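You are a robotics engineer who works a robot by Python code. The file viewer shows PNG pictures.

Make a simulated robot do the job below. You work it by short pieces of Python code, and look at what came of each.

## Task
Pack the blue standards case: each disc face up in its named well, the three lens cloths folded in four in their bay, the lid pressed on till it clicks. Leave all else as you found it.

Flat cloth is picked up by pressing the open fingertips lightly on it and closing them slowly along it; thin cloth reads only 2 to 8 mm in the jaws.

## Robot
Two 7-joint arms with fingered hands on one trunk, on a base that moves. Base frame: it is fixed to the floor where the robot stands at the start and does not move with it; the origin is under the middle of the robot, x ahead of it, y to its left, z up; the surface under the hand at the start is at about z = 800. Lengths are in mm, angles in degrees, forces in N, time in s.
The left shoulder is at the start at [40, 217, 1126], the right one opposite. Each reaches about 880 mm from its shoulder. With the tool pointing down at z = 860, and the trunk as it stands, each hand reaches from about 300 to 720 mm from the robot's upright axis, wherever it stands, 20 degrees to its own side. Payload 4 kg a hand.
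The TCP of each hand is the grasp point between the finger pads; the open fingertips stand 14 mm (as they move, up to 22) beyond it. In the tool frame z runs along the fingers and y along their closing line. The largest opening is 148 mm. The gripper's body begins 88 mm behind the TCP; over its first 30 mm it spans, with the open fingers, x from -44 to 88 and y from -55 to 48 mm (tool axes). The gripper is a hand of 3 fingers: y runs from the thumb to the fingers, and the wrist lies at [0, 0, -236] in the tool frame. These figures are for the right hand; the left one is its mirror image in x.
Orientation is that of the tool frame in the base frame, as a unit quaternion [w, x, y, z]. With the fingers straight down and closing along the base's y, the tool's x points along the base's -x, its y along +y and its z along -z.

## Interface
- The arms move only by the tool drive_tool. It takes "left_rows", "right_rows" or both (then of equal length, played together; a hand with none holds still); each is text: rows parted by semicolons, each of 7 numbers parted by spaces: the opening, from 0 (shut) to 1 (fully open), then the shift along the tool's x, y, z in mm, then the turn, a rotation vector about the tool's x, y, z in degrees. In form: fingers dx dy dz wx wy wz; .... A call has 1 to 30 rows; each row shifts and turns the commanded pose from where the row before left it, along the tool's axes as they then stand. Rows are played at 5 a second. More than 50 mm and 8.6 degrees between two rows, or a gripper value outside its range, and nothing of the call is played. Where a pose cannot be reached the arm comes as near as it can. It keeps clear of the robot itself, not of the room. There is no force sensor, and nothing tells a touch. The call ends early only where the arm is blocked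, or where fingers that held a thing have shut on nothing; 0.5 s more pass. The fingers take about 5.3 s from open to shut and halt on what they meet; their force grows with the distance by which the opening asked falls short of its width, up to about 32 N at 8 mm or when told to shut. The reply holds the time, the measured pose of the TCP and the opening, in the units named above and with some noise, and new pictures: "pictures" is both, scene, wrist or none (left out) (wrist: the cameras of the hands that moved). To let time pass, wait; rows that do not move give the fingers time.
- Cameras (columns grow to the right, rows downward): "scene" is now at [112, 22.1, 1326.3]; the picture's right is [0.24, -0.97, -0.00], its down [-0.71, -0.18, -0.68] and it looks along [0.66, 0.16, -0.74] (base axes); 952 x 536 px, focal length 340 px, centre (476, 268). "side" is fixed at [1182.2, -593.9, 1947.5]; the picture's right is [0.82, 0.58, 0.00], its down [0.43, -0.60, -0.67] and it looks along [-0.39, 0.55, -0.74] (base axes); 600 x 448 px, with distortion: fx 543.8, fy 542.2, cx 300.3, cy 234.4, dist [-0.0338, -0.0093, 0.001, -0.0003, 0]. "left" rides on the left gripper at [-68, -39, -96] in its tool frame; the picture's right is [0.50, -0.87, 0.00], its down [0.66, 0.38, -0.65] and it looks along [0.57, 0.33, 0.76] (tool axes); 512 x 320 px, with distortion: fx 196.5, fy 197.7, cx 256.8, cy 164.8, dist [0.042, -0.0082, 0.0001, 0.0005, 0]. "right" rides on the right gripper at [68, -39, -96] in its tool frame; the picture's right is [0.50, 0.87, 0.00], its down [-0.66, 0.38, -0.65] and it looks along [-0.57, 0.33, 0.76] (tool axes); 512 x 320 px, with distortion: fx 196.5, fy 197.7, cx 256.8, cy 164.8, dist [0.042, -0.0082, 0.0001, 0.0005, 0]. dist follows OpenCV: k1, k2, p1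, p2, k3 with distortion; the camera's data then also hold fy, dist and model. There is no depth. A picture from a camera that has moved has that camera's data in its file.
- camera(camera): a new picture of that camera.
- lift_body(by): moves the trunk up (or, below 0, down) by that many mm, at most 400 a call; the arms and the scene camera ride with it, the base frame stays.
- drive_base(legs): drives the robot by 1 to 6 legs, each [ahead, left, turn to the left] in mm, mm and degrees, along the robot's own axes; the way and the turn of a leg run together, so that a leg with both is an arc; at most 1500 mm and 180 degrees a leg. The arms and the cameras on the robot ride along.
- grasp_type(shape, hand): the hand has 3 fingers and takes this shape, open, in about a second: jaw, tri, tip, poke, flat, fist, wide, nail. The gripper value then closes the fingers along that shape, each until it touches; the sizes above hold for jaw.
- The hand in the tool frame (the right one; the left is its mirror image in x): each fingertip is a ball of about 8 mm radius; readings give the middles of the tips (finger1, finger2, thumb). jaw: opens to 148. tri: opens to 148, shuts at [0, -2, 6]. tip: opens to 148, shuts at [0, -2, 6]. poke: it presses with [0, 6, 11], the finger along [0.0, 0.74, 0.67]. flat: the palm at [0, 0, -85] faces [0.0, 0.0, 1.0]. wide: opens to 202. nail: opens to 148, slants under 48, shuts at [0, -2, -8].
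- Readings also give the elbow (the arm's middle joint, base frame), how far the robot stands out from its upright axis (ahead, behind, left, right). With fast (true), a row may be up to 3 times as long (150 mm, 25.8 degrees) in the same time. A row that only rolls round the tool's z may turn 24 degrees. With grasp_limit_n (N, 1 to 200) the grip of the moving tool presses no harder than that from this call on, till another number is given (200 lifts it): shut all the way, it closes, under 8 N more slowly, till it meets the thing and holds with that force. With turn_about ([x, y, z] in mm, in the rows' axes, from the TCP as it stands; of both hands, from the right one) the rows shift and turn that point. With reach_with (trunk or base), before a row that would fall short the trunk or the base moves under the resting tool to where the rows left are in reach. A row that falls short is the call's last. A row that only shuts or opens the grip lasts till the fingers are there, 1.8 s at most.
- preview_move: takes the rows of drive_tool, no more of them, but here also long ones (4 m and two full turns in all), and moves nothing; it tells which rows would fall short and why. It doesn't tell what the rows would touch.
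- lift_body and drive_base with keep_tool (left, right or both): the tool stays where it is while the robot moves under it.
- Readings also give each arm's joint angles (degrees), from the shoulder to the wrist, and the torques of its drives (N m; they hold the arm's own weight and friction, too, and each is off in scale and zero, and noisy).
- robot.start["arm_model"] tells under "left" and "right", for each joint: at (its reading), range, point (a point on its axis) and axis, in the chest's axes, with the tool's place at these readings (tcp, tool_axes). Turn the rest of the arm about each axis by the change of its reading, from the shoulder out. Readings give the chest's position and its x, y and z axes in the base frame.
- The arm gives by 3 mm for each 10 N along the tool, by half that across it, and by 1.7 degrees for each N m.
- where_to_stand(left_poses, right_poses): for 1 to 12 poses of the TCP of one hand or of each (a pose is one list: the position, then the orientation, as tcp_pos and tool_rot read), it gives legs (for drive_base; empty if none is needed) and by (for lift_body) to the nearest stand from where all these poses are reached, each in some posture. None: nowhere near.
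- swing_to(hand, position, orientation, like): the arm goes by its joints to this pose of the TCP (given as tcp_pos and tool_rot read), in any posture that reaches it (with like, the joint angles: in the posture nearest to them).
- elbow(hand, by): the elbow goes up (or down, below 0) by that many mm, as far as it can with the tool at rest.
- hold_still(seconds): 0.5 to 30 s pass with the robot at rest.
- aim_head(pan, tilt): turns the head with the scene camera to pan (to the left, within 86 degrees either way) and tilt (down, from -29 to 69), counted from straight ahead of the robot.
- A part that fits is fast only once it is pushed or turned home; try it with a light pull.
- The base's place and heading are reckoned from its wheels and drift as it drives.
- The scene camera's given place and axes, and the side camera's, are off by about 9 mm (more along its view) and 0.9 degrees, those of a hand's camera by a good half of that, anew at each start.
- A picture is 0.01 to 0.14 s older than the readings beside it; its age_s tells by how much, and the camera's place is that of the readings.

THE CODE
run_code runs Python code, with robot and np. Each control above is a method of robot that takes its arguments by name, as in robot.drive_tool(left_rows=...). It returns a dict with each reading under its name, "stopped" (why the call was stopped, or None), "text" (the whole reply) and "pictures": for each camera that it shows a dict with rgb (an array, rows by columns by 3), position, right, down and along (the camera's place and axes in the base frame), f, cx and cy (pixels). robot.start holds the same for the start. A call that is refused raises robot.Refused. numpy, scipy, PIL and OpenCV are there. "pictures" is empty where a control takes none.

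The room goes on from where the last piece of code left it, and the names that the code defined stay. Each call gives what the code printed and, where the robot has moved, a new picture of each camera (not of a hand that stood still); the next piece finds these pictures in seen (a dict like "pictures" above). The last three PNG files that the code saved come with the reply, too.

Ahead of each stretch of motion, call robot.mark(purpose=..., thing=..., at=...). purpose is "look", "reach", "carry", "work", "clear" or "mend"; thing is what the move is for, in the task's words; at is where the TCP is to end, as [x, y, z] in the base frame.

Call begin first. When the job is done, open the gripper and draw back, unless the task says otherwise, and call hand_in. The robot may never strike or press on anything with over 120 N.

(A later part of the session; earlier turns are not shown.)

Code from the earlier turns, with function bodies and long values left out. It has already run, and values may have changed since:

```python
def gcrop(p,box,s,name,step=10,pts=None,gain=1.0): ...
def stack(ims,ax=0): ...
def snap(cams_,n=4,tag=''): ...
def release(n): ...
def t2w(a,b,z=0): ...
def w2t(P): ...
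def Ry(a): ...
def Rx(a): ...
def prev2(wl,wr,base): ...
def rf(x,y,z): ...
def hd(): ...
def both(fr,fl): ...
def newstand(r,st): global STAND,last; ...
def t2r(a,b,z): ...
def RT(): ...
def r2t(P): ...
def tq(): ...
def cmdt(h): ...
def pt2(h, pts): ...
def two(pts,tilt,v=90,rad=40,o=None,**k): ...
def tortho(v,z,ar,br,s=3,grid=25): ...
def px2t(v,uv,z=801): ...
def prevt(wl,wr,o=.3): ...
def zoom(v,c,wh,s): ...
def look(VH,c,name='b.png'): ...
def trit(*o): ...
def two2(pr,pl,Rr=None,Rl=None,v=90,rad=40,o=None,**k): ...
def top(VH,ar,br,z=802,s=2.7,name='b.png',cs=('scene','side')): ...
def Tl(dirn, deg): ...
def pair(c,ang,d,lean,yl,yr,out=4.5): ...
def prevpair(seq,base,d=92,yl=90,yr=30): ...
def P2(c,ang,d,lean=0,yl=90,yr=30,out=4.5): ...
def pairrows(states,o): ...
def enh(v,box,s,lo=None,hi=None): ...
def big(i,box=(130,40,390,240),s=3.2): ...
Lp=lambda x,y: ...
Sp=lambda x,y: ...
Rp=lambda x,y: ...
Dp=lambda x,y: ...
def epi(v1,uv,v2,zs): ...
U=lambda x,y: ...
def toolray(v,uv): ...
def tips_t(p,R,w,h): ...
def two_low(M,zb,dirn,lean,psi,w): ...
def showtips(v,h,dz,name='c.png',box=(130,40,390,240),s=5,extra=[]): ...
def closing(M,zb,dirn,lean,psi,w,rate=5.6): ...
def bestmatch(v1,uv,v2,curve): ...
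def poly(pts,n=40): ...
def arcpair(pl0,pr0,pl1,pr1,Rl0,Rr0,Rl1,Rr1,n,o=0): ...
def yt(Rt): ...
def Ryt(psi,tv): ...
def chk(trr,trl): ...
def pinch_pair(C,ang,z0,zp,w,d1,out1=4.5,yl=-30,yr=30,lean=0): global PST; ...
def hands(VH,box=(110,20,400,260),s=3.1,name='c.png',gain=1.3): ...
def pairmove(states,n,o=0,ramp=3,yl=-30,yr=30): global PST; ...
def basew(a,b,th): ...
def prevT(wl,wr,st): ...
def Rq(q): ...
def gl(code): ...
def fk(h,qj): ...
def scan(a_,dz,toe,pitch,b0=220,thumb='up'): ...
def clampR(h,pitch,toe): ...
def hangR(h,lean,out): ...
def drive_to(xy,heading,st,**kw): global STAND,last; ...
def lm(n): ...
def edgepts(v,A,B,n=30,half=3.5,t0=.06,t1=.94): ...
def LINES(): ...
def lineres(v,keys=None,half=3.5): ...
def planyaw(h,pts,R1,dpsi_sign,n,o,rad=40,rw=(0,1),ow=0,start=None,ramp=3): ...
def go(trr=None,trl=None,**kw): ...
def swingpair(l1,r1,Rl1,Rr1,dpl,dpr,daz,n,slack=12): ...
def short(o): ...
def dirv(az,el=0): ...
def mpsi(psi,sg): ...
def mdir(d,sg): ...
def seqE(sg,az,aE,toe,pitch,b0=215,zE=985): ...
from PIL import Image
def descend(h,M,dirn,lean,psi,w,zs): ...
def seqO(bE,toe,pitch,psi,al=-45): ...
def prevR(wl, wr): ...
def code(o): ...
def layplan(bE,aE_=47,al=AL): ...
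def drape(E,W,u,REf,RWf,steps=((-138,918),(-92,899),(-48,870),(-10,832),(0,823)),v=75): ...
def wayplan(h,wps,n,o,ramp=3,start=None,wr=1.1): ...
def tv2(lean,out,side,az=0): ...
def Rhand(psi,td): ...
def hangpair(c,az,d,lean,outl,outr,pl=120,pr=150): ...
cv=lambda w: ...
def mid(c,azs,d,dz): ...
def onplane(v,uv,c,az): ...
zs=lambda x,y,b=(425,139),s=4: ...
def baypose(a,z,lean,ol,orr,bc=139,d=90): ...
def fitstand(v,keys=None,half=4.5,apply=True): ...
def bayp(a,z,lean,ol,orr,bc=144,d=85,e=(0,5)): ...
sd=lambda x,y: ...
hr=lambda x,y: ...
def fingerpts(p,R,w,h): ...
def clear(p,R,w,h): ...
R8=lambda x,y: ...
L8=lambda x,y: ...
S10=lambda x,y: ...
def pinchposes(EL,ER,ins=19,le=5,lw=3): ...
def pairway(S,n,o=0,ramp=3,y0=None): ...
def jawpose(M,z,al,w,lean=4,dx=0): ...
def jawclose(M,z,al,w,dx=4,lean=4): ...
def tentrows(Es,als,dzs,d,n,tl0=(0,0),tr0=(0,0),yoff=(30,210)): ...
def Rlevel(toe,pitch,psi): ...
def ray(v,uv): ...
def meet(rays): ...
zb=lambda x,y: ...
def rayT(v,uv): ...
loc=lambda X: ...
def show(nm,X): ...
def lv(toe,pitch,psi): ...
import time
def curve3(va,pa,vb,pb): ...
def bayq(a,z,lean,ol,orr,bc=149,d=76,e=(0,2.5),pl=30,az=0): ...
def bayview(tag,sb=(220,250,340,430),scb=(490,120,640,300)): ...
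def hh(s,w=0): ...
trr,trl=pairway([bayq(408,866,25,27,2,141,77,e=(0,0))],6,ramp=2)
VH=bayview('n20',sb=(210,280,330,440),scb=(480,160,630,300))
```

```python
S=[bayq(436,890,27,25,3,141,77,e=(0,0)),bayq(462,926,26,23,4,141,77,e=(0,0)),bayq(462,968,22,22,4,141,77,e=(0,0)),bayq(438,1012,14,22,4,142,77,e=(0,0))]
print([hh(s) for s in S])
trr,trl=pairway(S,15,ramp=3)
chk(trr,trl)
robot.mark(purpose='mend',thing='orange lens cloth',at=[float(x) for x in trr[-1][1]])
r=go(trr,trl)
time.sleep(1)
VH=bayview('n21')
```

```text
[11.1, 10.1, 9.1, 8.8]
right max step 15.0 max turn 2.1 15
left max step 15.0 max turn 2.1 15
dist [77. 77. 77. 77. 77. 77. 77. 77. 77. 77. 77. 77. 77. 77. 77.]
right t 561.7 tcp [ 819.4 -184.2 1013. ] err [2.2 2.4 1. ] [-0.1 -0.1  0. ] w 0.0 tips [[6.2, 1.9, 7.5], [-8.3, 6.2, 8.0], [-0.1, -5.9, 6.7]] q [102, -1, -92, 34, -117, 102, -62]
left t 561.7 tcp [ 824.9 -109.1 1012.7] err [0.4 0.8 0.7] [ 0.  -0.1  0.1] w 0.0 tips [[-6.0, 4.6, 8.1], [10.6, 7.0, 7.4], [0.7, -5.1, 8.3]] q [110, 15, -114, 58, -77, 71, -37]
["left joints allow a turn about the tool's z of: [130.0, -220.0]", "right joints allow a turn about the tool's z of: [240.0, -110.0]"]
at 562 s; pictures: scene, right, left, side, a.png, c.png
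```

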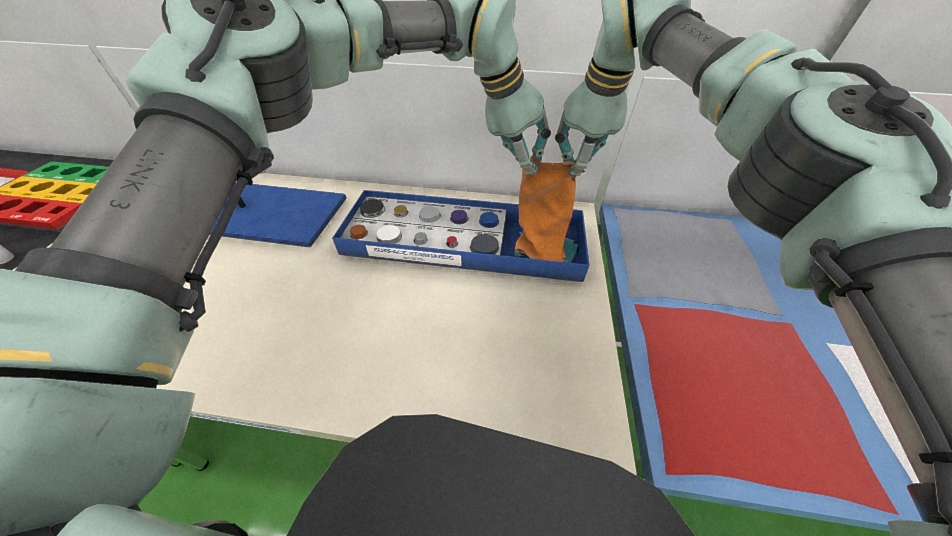

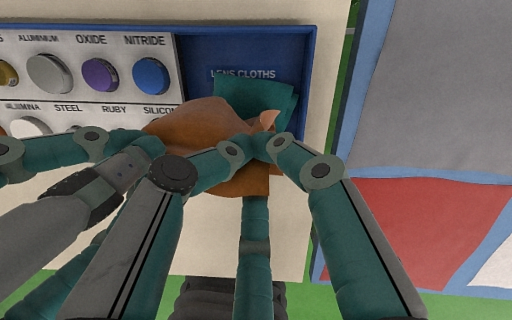

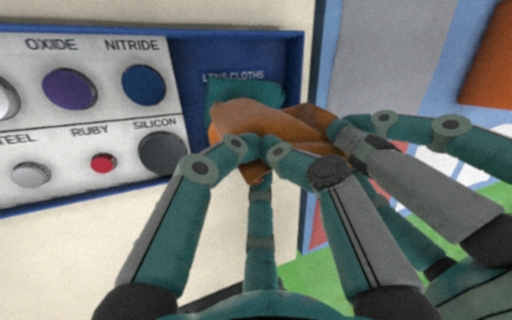

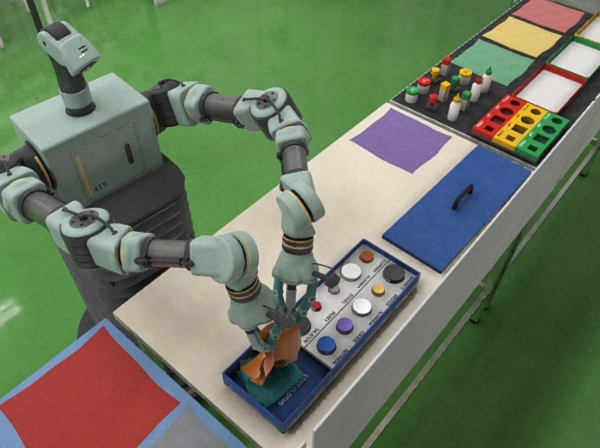

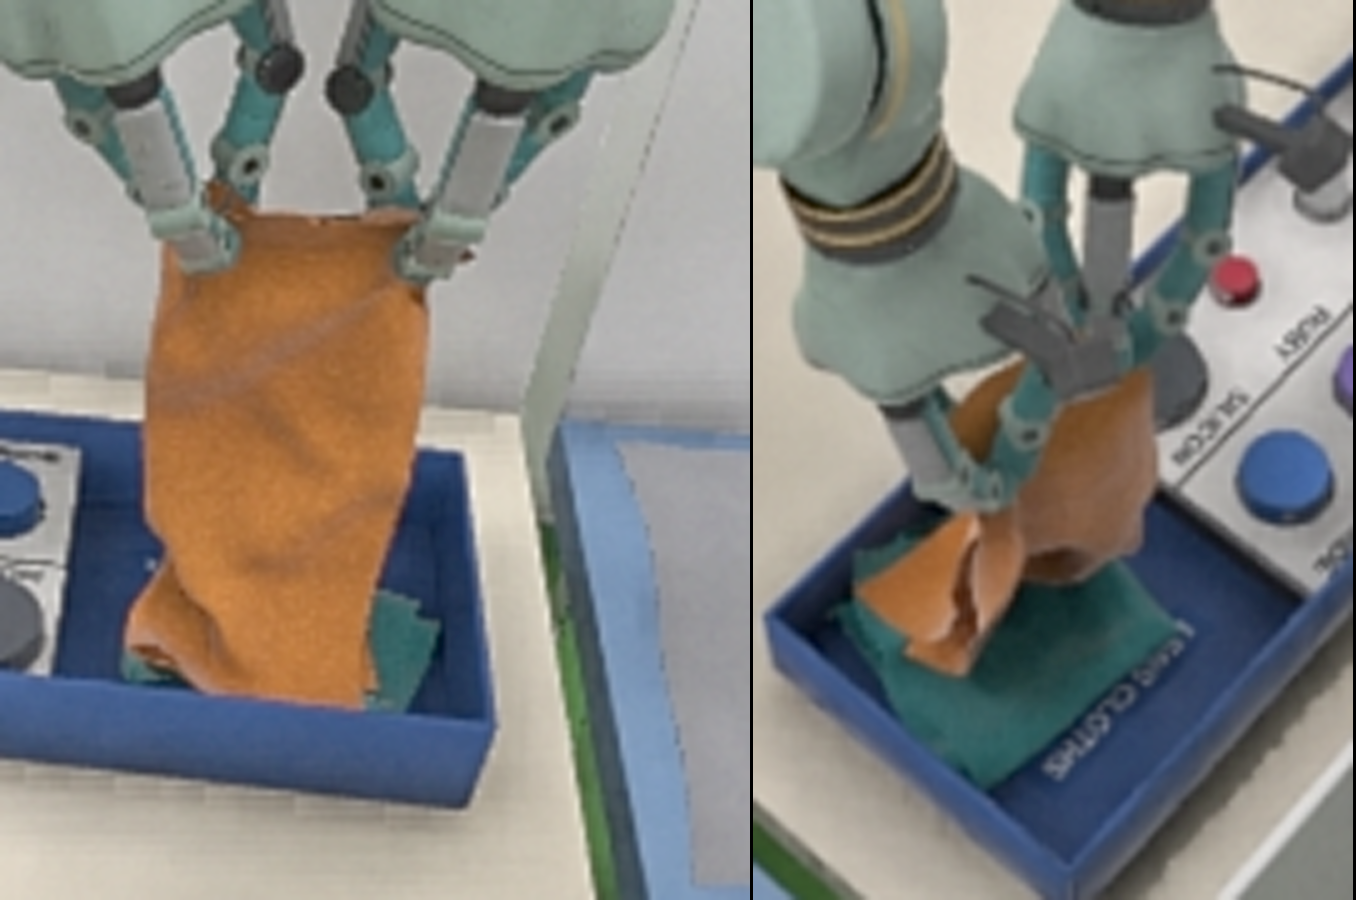

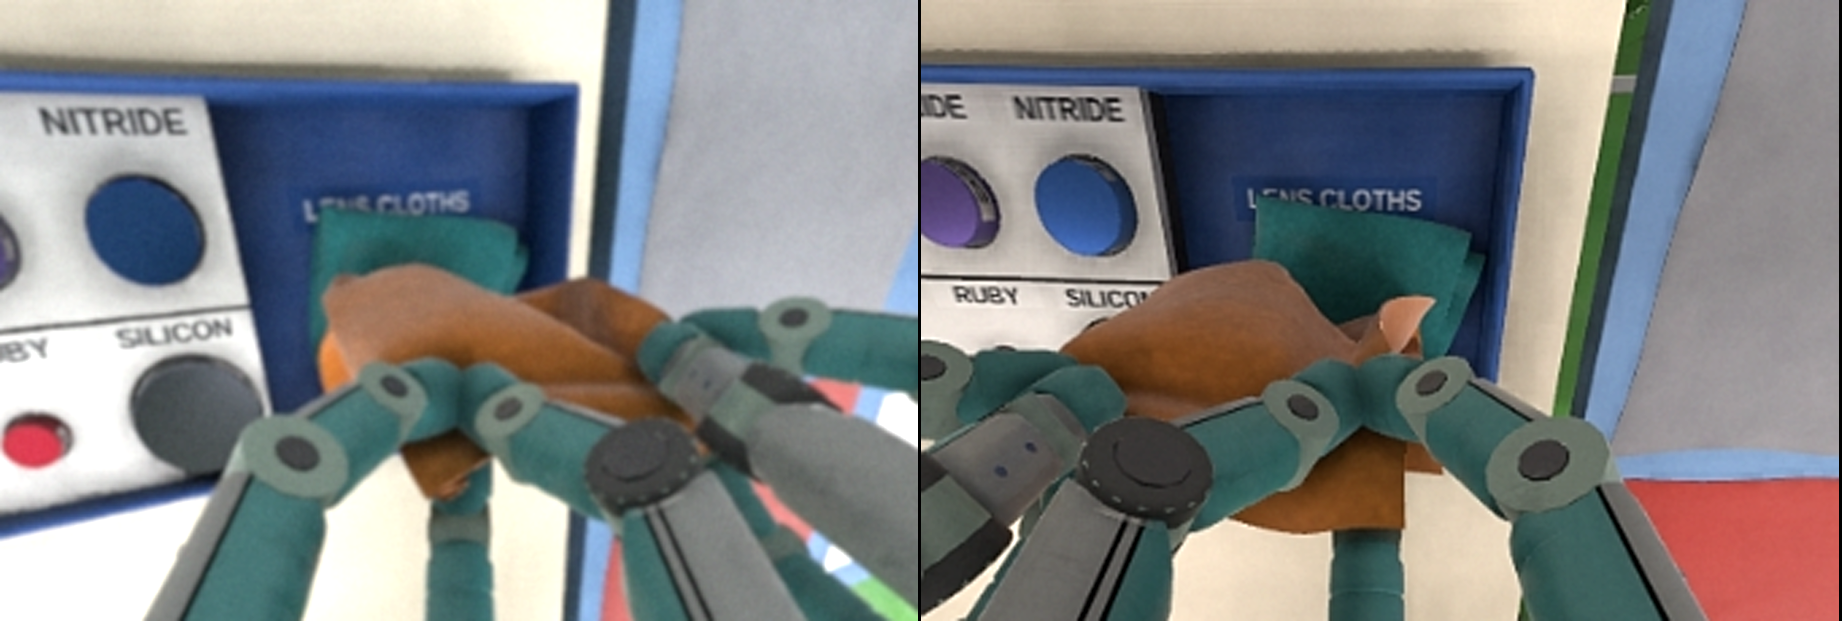

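```python
VH=snap(['scene','side','left','right'],6,'n22')
gcrop(VH['scene'],(505,150,590,275),8,'a.png',gain=1.3,step=5)
gcrop(VH['side'],(232,315,315,405),11,'b.png',gain=1.4,step=5)
Image.fromarray(stack([enh(VH['left'],(200,75,360,165),5),enh(VH['right'],(150,75,310,165),5)],1)).save('c.png')
print('Q',trit((VH['side'],(250.5,380.5)),(VH['scene'],(565,257))))
```

```text
Q (array([397.9,  86.7, 820.1]), np.float64(0.3))
at 562 s; pictures: a.png, b.png, c.png
```

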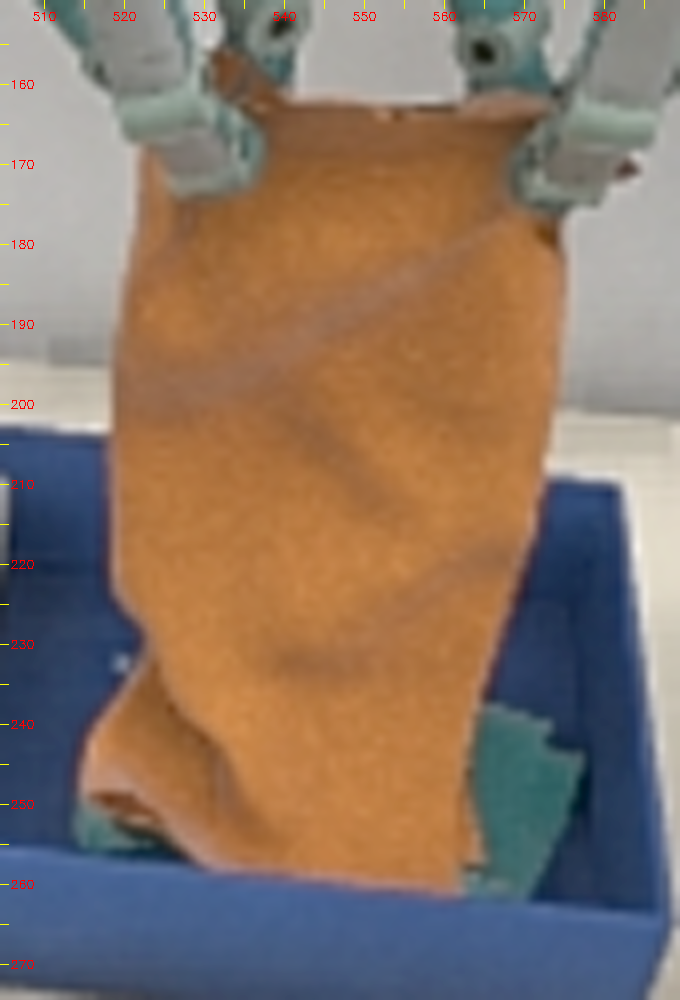

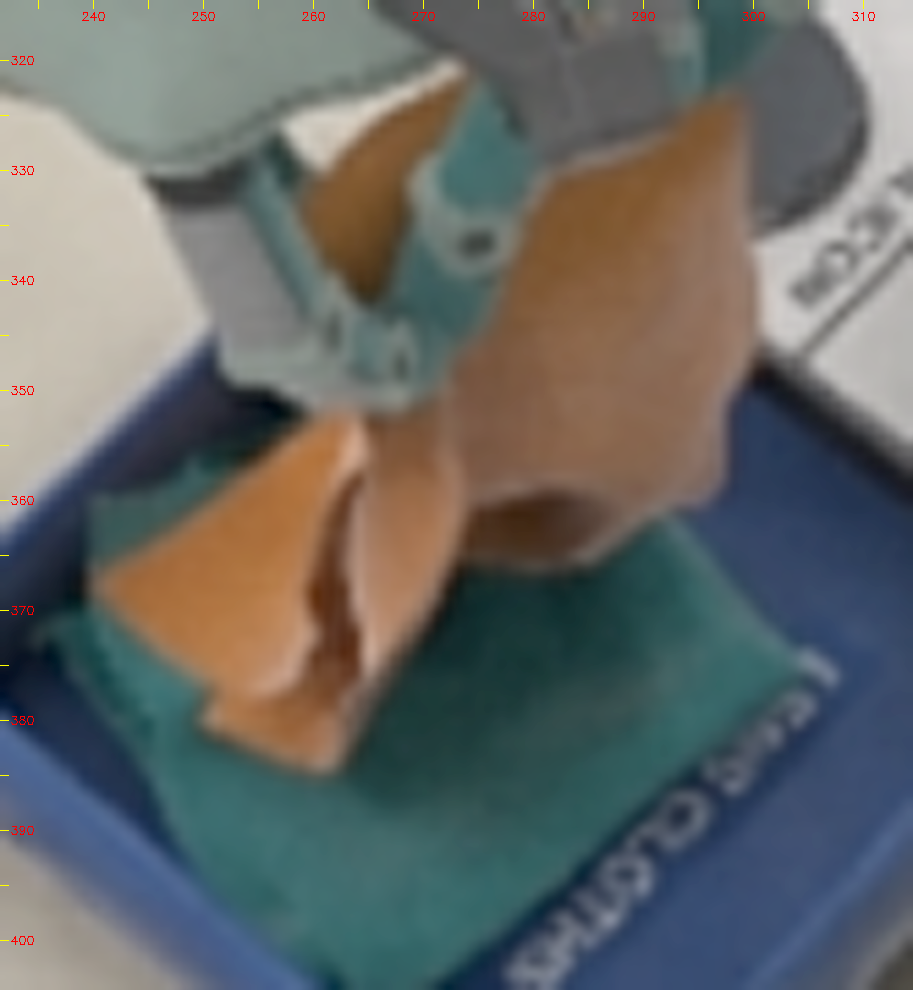

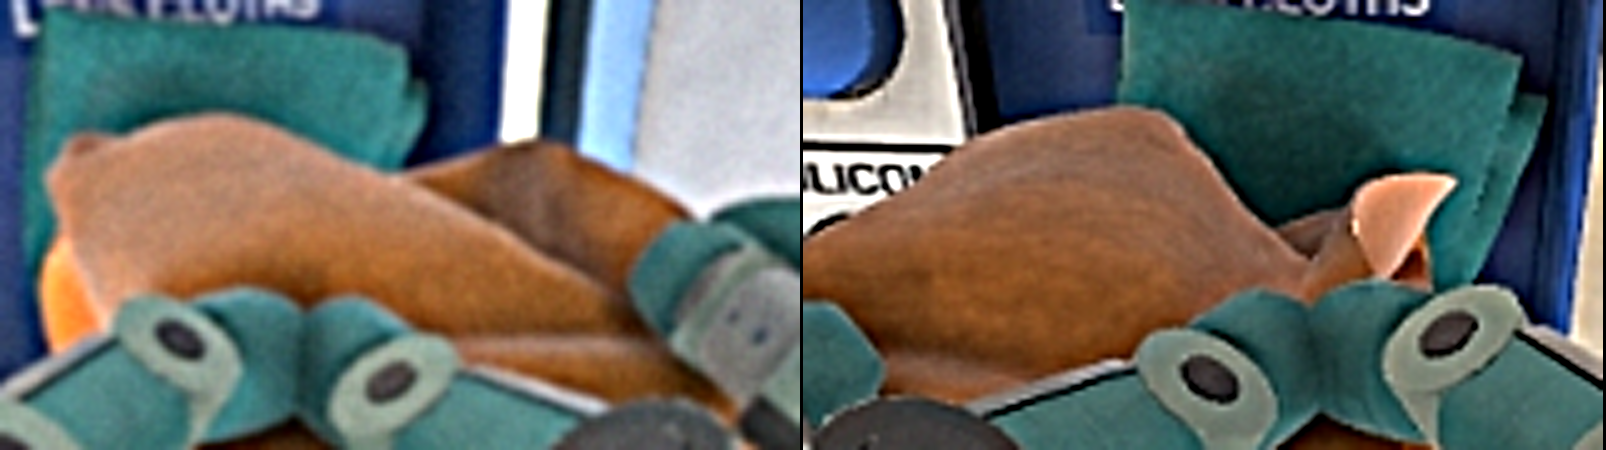

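```python
S=[bayq(414,1046,9,20,6,147,77,e=(0,1.5)),bayq(396,1068,5,19,7,152,77,e=(0,2.5)),bayq(379,1072,3,18,8,154,77,e=(0,3))]
print([hh(s) for s in S])
trr,trl=pairway(S,11,ramp=4)
chk(trr,trl)
r=go(trr,trl)
time.sleep(1.5)
VH=bayview('n23')
```

```text
[8.6, 8.5, 8.4]
right max step 12.2 max turn 1.7 11
left max step 12.8 max turn 1.7 11
dist [77. 77. 77. 77. 77. 77. 77. 77. 77. 77. 77.]
right t 564.4 tcp [ 761.5 -166.5 1069.9] err [1.9 2.5 0.9] [-0.2 -0.1 -0. ] w 0.0 tips [[6.2, 1.9, 7.5], [-8.3, 6.2, 8.0], [-0.1, -5.9, 6.7]] q [109, -1, -93, 34, -112, 119, -70]
left t 564.4 tcp [ 767.6  -91.  1075.1] err [0.6 1.3 0.1] [-0.2 -0.1  0.1] w 0.0 tips [[-6.0, 4.6, 8.1], [10.6, 7.0, 7.4], [0.7, -5.1, 8.3]] q [118, 14, -115, 57, -74, 91, -45]
["left joints allow a turn about the tool's z of: [120.0, -230.0]", "right joints allow a turn about the tool's z of: [250.0, -100.0]"]
at 565 s; pictures: scene, right, left, side, a.png, c.png
```

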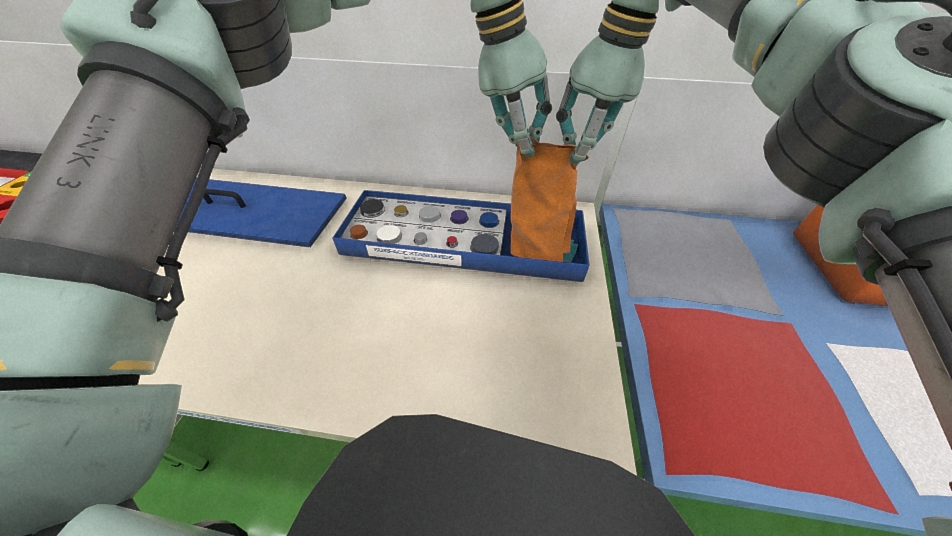

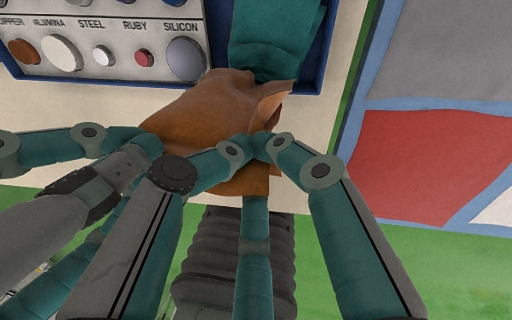

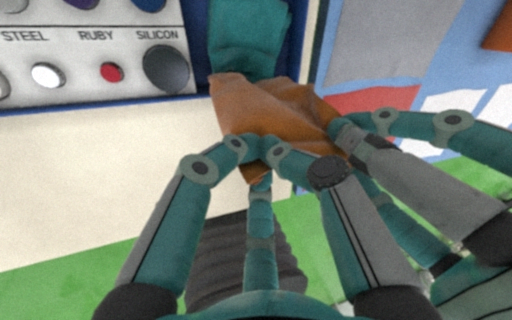

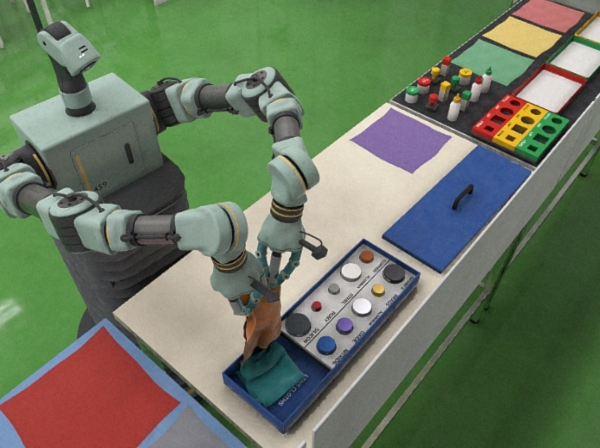

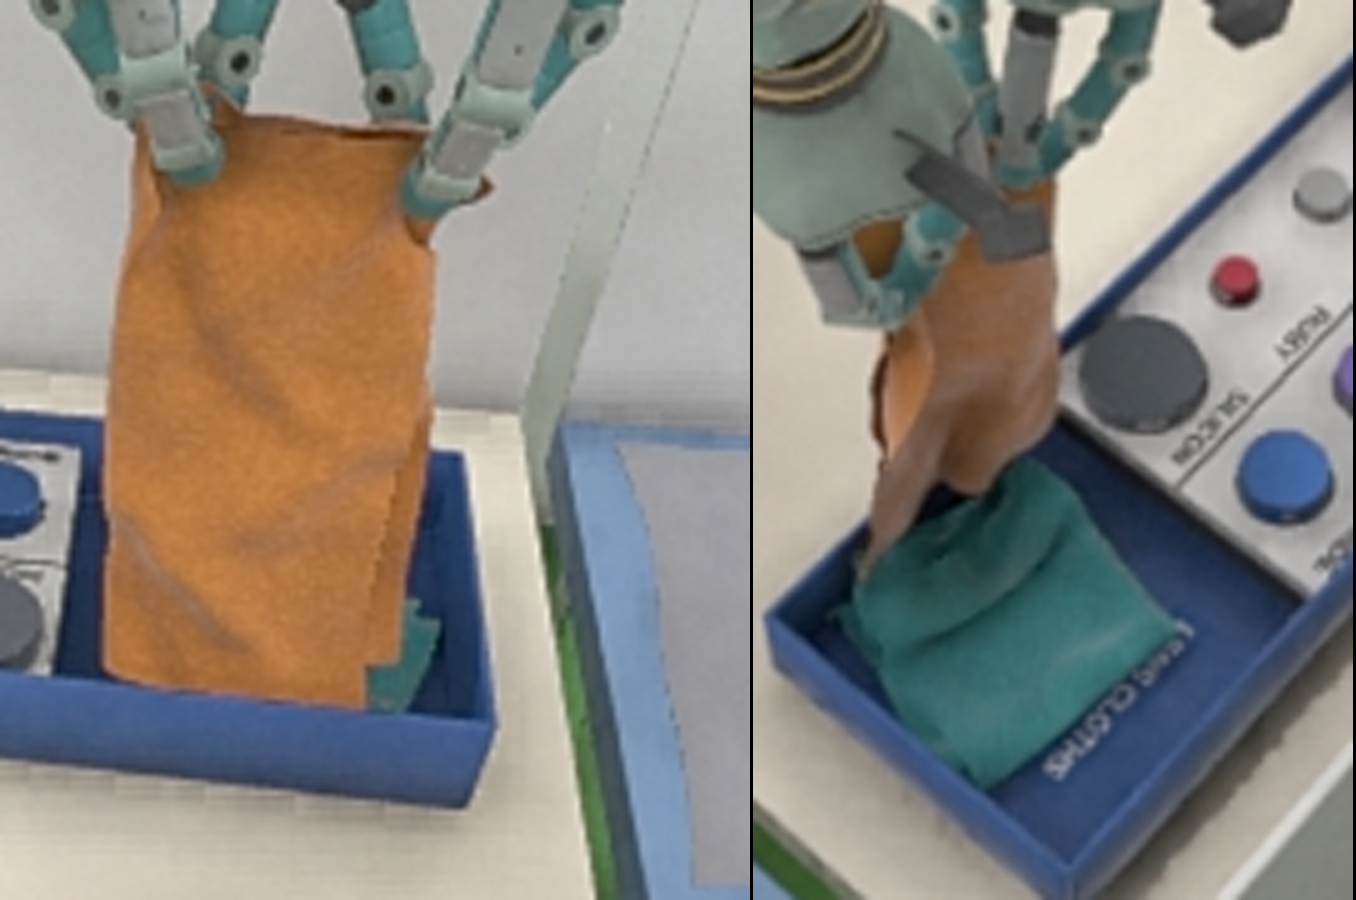

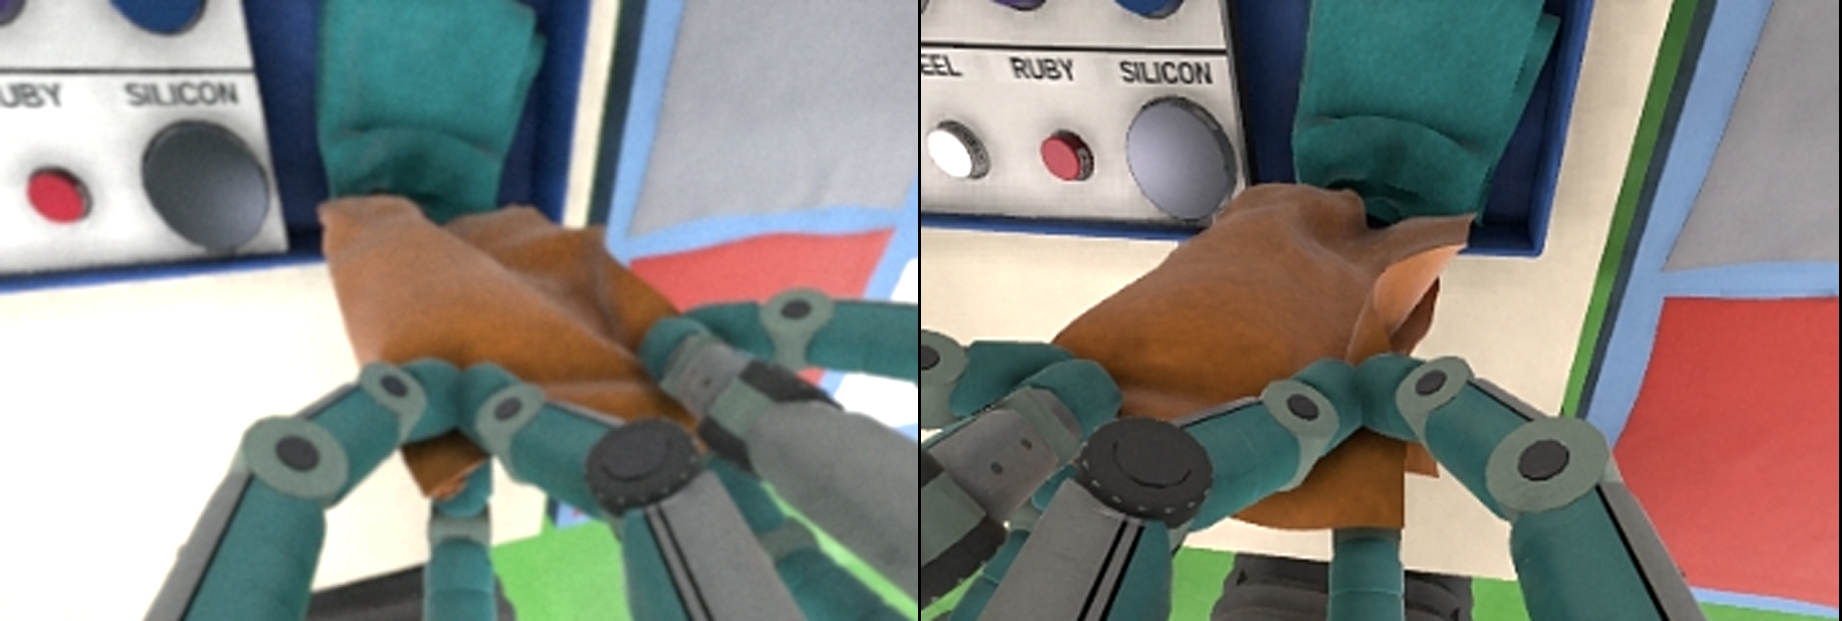

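```python
S=[bayq(380,1054,6,18,8,153,77,e=(0,2.5)),bayq(388,1040,11,18,8,152,77,e=(0,2)),bayq(393,1026,15,18,8,150,77,e=(0,1)),bayq(406,1010,18,18,8,147,77,e=(0,0)),
   bayq(434,987,23,18,8,144,77,e=(0,-1)),bayq(468,962,27,19,7,142,77,e=(0,-1.5)),bayq(498,936,31,20,6,141,77,e=(0,-2))]
print([hh(s) for s in S])
trr,trl=pairway(S,21,ramp=3)
chk(trr,trl)
robot.mark(purpose='work',thing='orange lens cloth',at=[float(x) for x in trr[-1][1]])
r=go(trr,trl)
time.sleep(1)
VH=bayview('n24',sb=(220,280,340,440),scb=(490,140,640,300))
Image.fromarray(stack([tortho(VH[c],828,(340,545),(40,240),3) for c in('left','right','scene')],1)).save('b.png')
```

```text
[8.5, 8.6, 8.6, 8.3, 8.3, 8.5, 8.7]
right max step 10.4 max turn 3.1 21
left max step 10.7 max turn 3.1 21
dist [77. 77. 77. 77. 77. 77. 77. 77. 77. 77. 77. 77. 77. 77. 77. 77. 77. 77. 77. 77. 77.]
right t 569.7 tcp [ 877.8 -191.3  938.1] err [1.  2.  0.1] [-0.1  0.2  0.2] w 0.0 tips [[6.2, 1.9, 7.5], [-8.3, 6.2, 8.0], [-0.1, -5.9, 6.7]] q [90, 4, -84, 46, -130, 78, -44]
left t 569.7 tcp [ 884.8 -115.9  934.5] err [0.6 0.8 0.5] [ 0.   0.3 -0.2] w 0.0 tips [[-6.0, 4.6, 8.1], [10.8, 5.0, 6.8], [0.7, -5.1, 8.3]] q [103, 14, -119, 62, -91, 46, -17]
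["left joints allow a turn about the tool's z of: [150.0, -190.0]", "right joints allow a turn about the tool's z of: [230.0, -130.0]"]
at 570 s; pictures: scene, right, left, side, a.png, c.png, b.png
```

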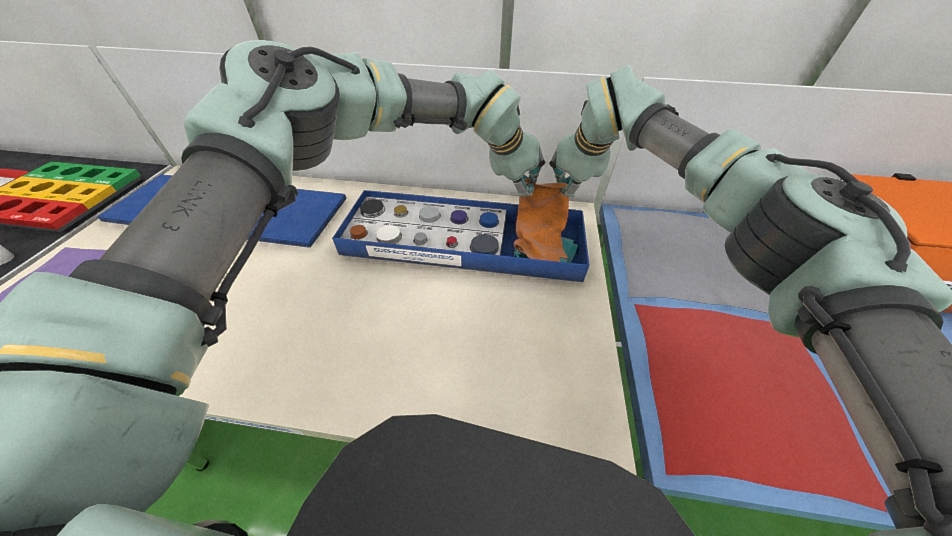

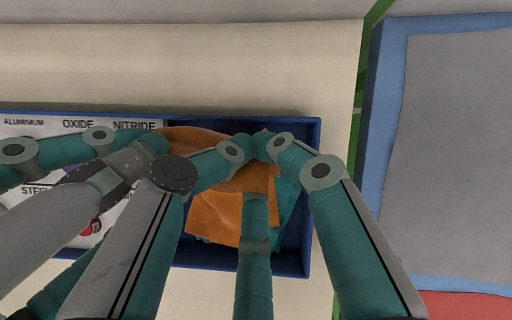

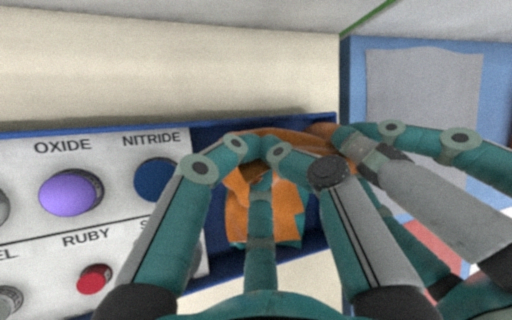

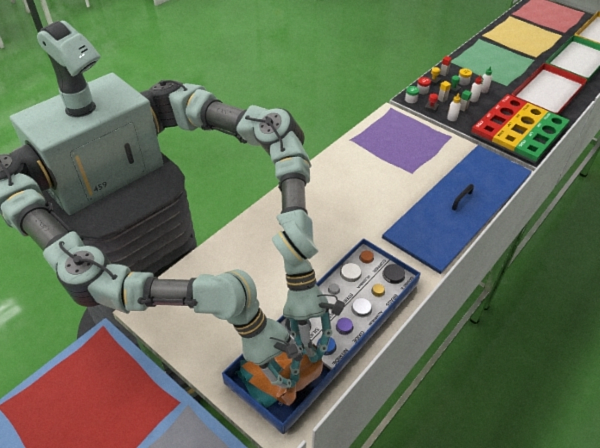

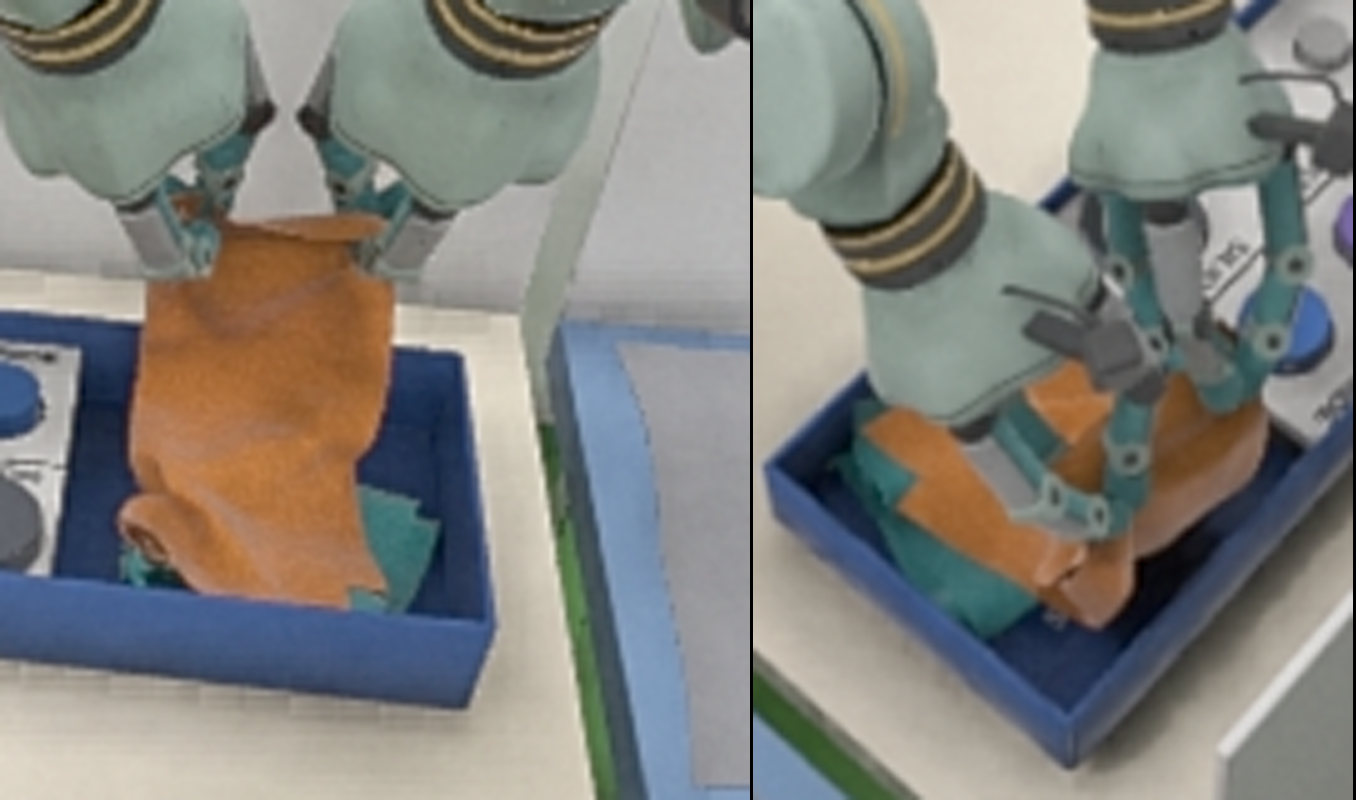

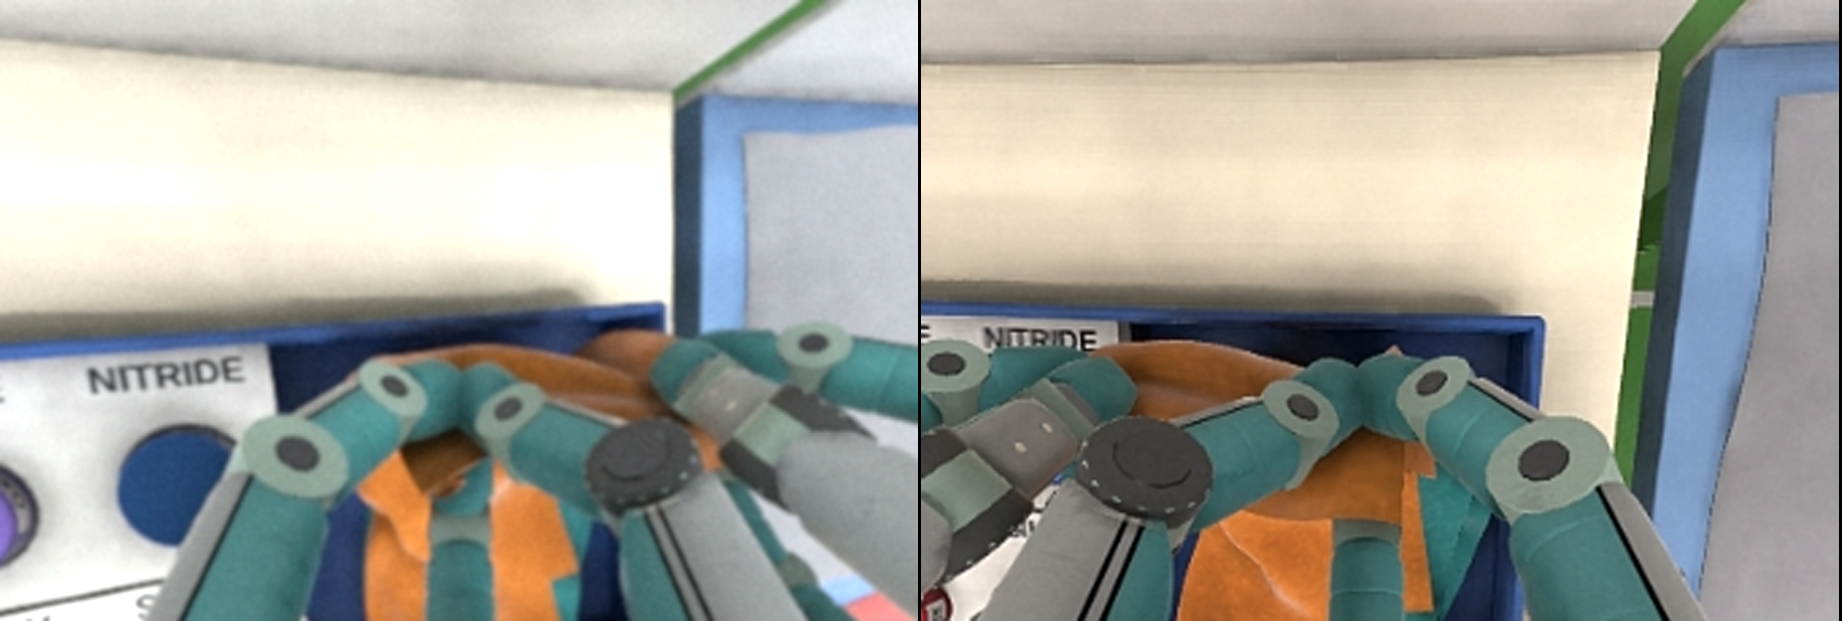

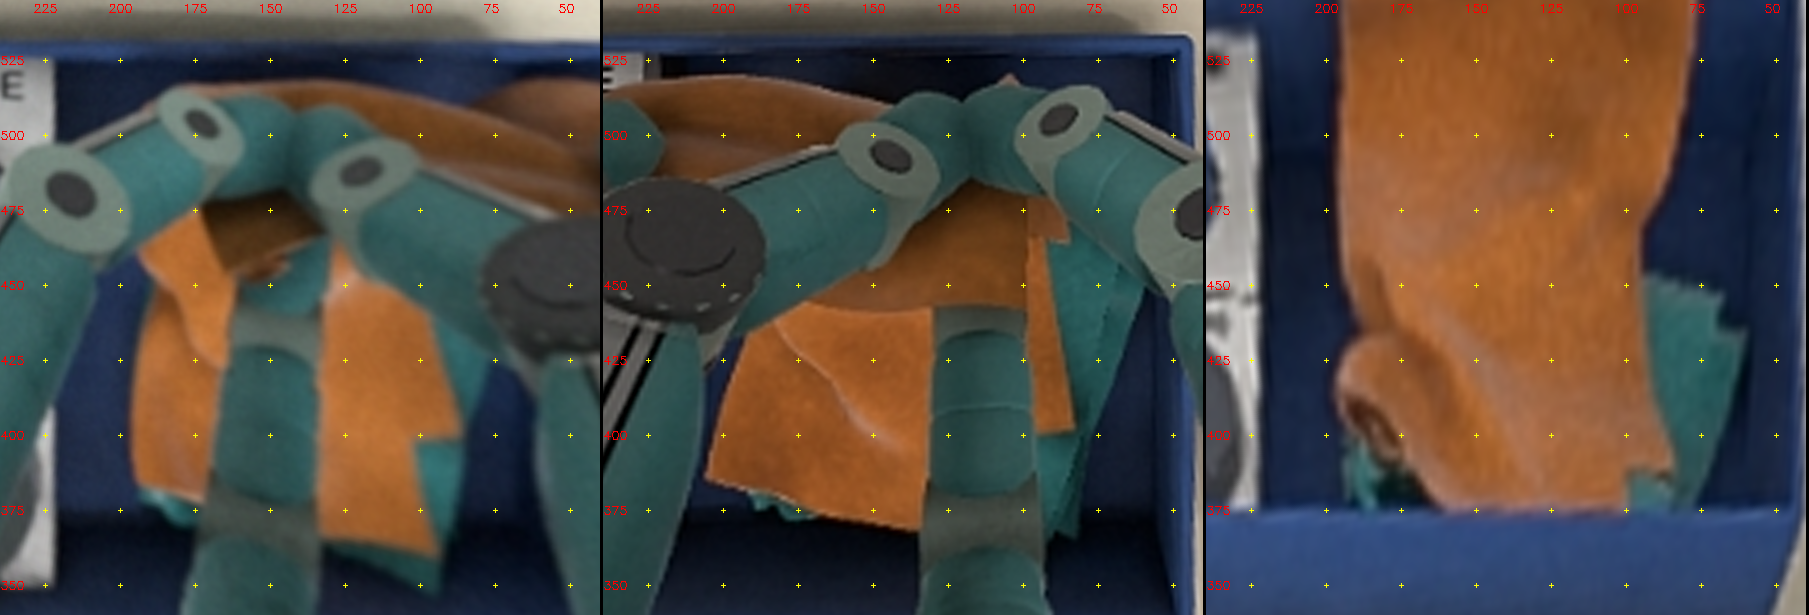

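```python
S=[bayq(490,923,31,21,5,140,77,e=(0,-2)),bayq(465,903,31,22,4,139,77,e=(0,-1.5)),bayq(437,882,29,24,3,139,77,e=(-1,-1)),bayq(408,864,25,26,3,139,77,e=(-1,0))]
trr,trl=pairway(S,13,ramp=3)
chk(trr,trl)
robot.mark(purpose='work',thing='orange lens cloth',at=[float(x) for x in trl[-1][1]])
r=go(trr,trl)
time.sleep(1)
VH=bayview('n25',sb=(210,280,330,440),scb=(480,160,630,300))
Image.fromarray(stack([tortho(VH[c],840,(340,545),(40,240),3) for c in('left','right','side')],1)).save('b.png')
```

```text
right max step 11.6 max turn 1.2 13
left max step 11.4 max turn 1.3 13
dist [77. 77. 77. 77. 77. 77. 77. 77. 77. 77. 77. 77. 77.]
right t 572.8 tcp [ 787.5 -185.2  863.6] err [-0.5  1.6 -0.4] [-0.2  0.   0. ] w 0.0 tips [[6.2, 1.9, 7.5], [-8.3, 6.2, 8.0], [-0.1, -5.9, 6.7]] q [86, 14, -90, 74, -138, 85, -26]
left t 572.8 tcp [ 794.  -109.5  863.9] err [ 0.6  0.4 -0.1] [-0.   0.1  0.1] w 0.0 tips [[-6.0, 4.6, 8.1], [11.2, 7.1, 7.6], [0.7, -5.1, 8.3]] q [102, 22, -124, 86, -104, 34, 9]
["left joints allow a turn about the tool's z of: [180.0, -210.0]", "right joints allow a turn about the tool's z of: [210.0, -160.0]"]
at 573 s; pictures: scene, right, left, side, a.png, c.png, b.png
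```

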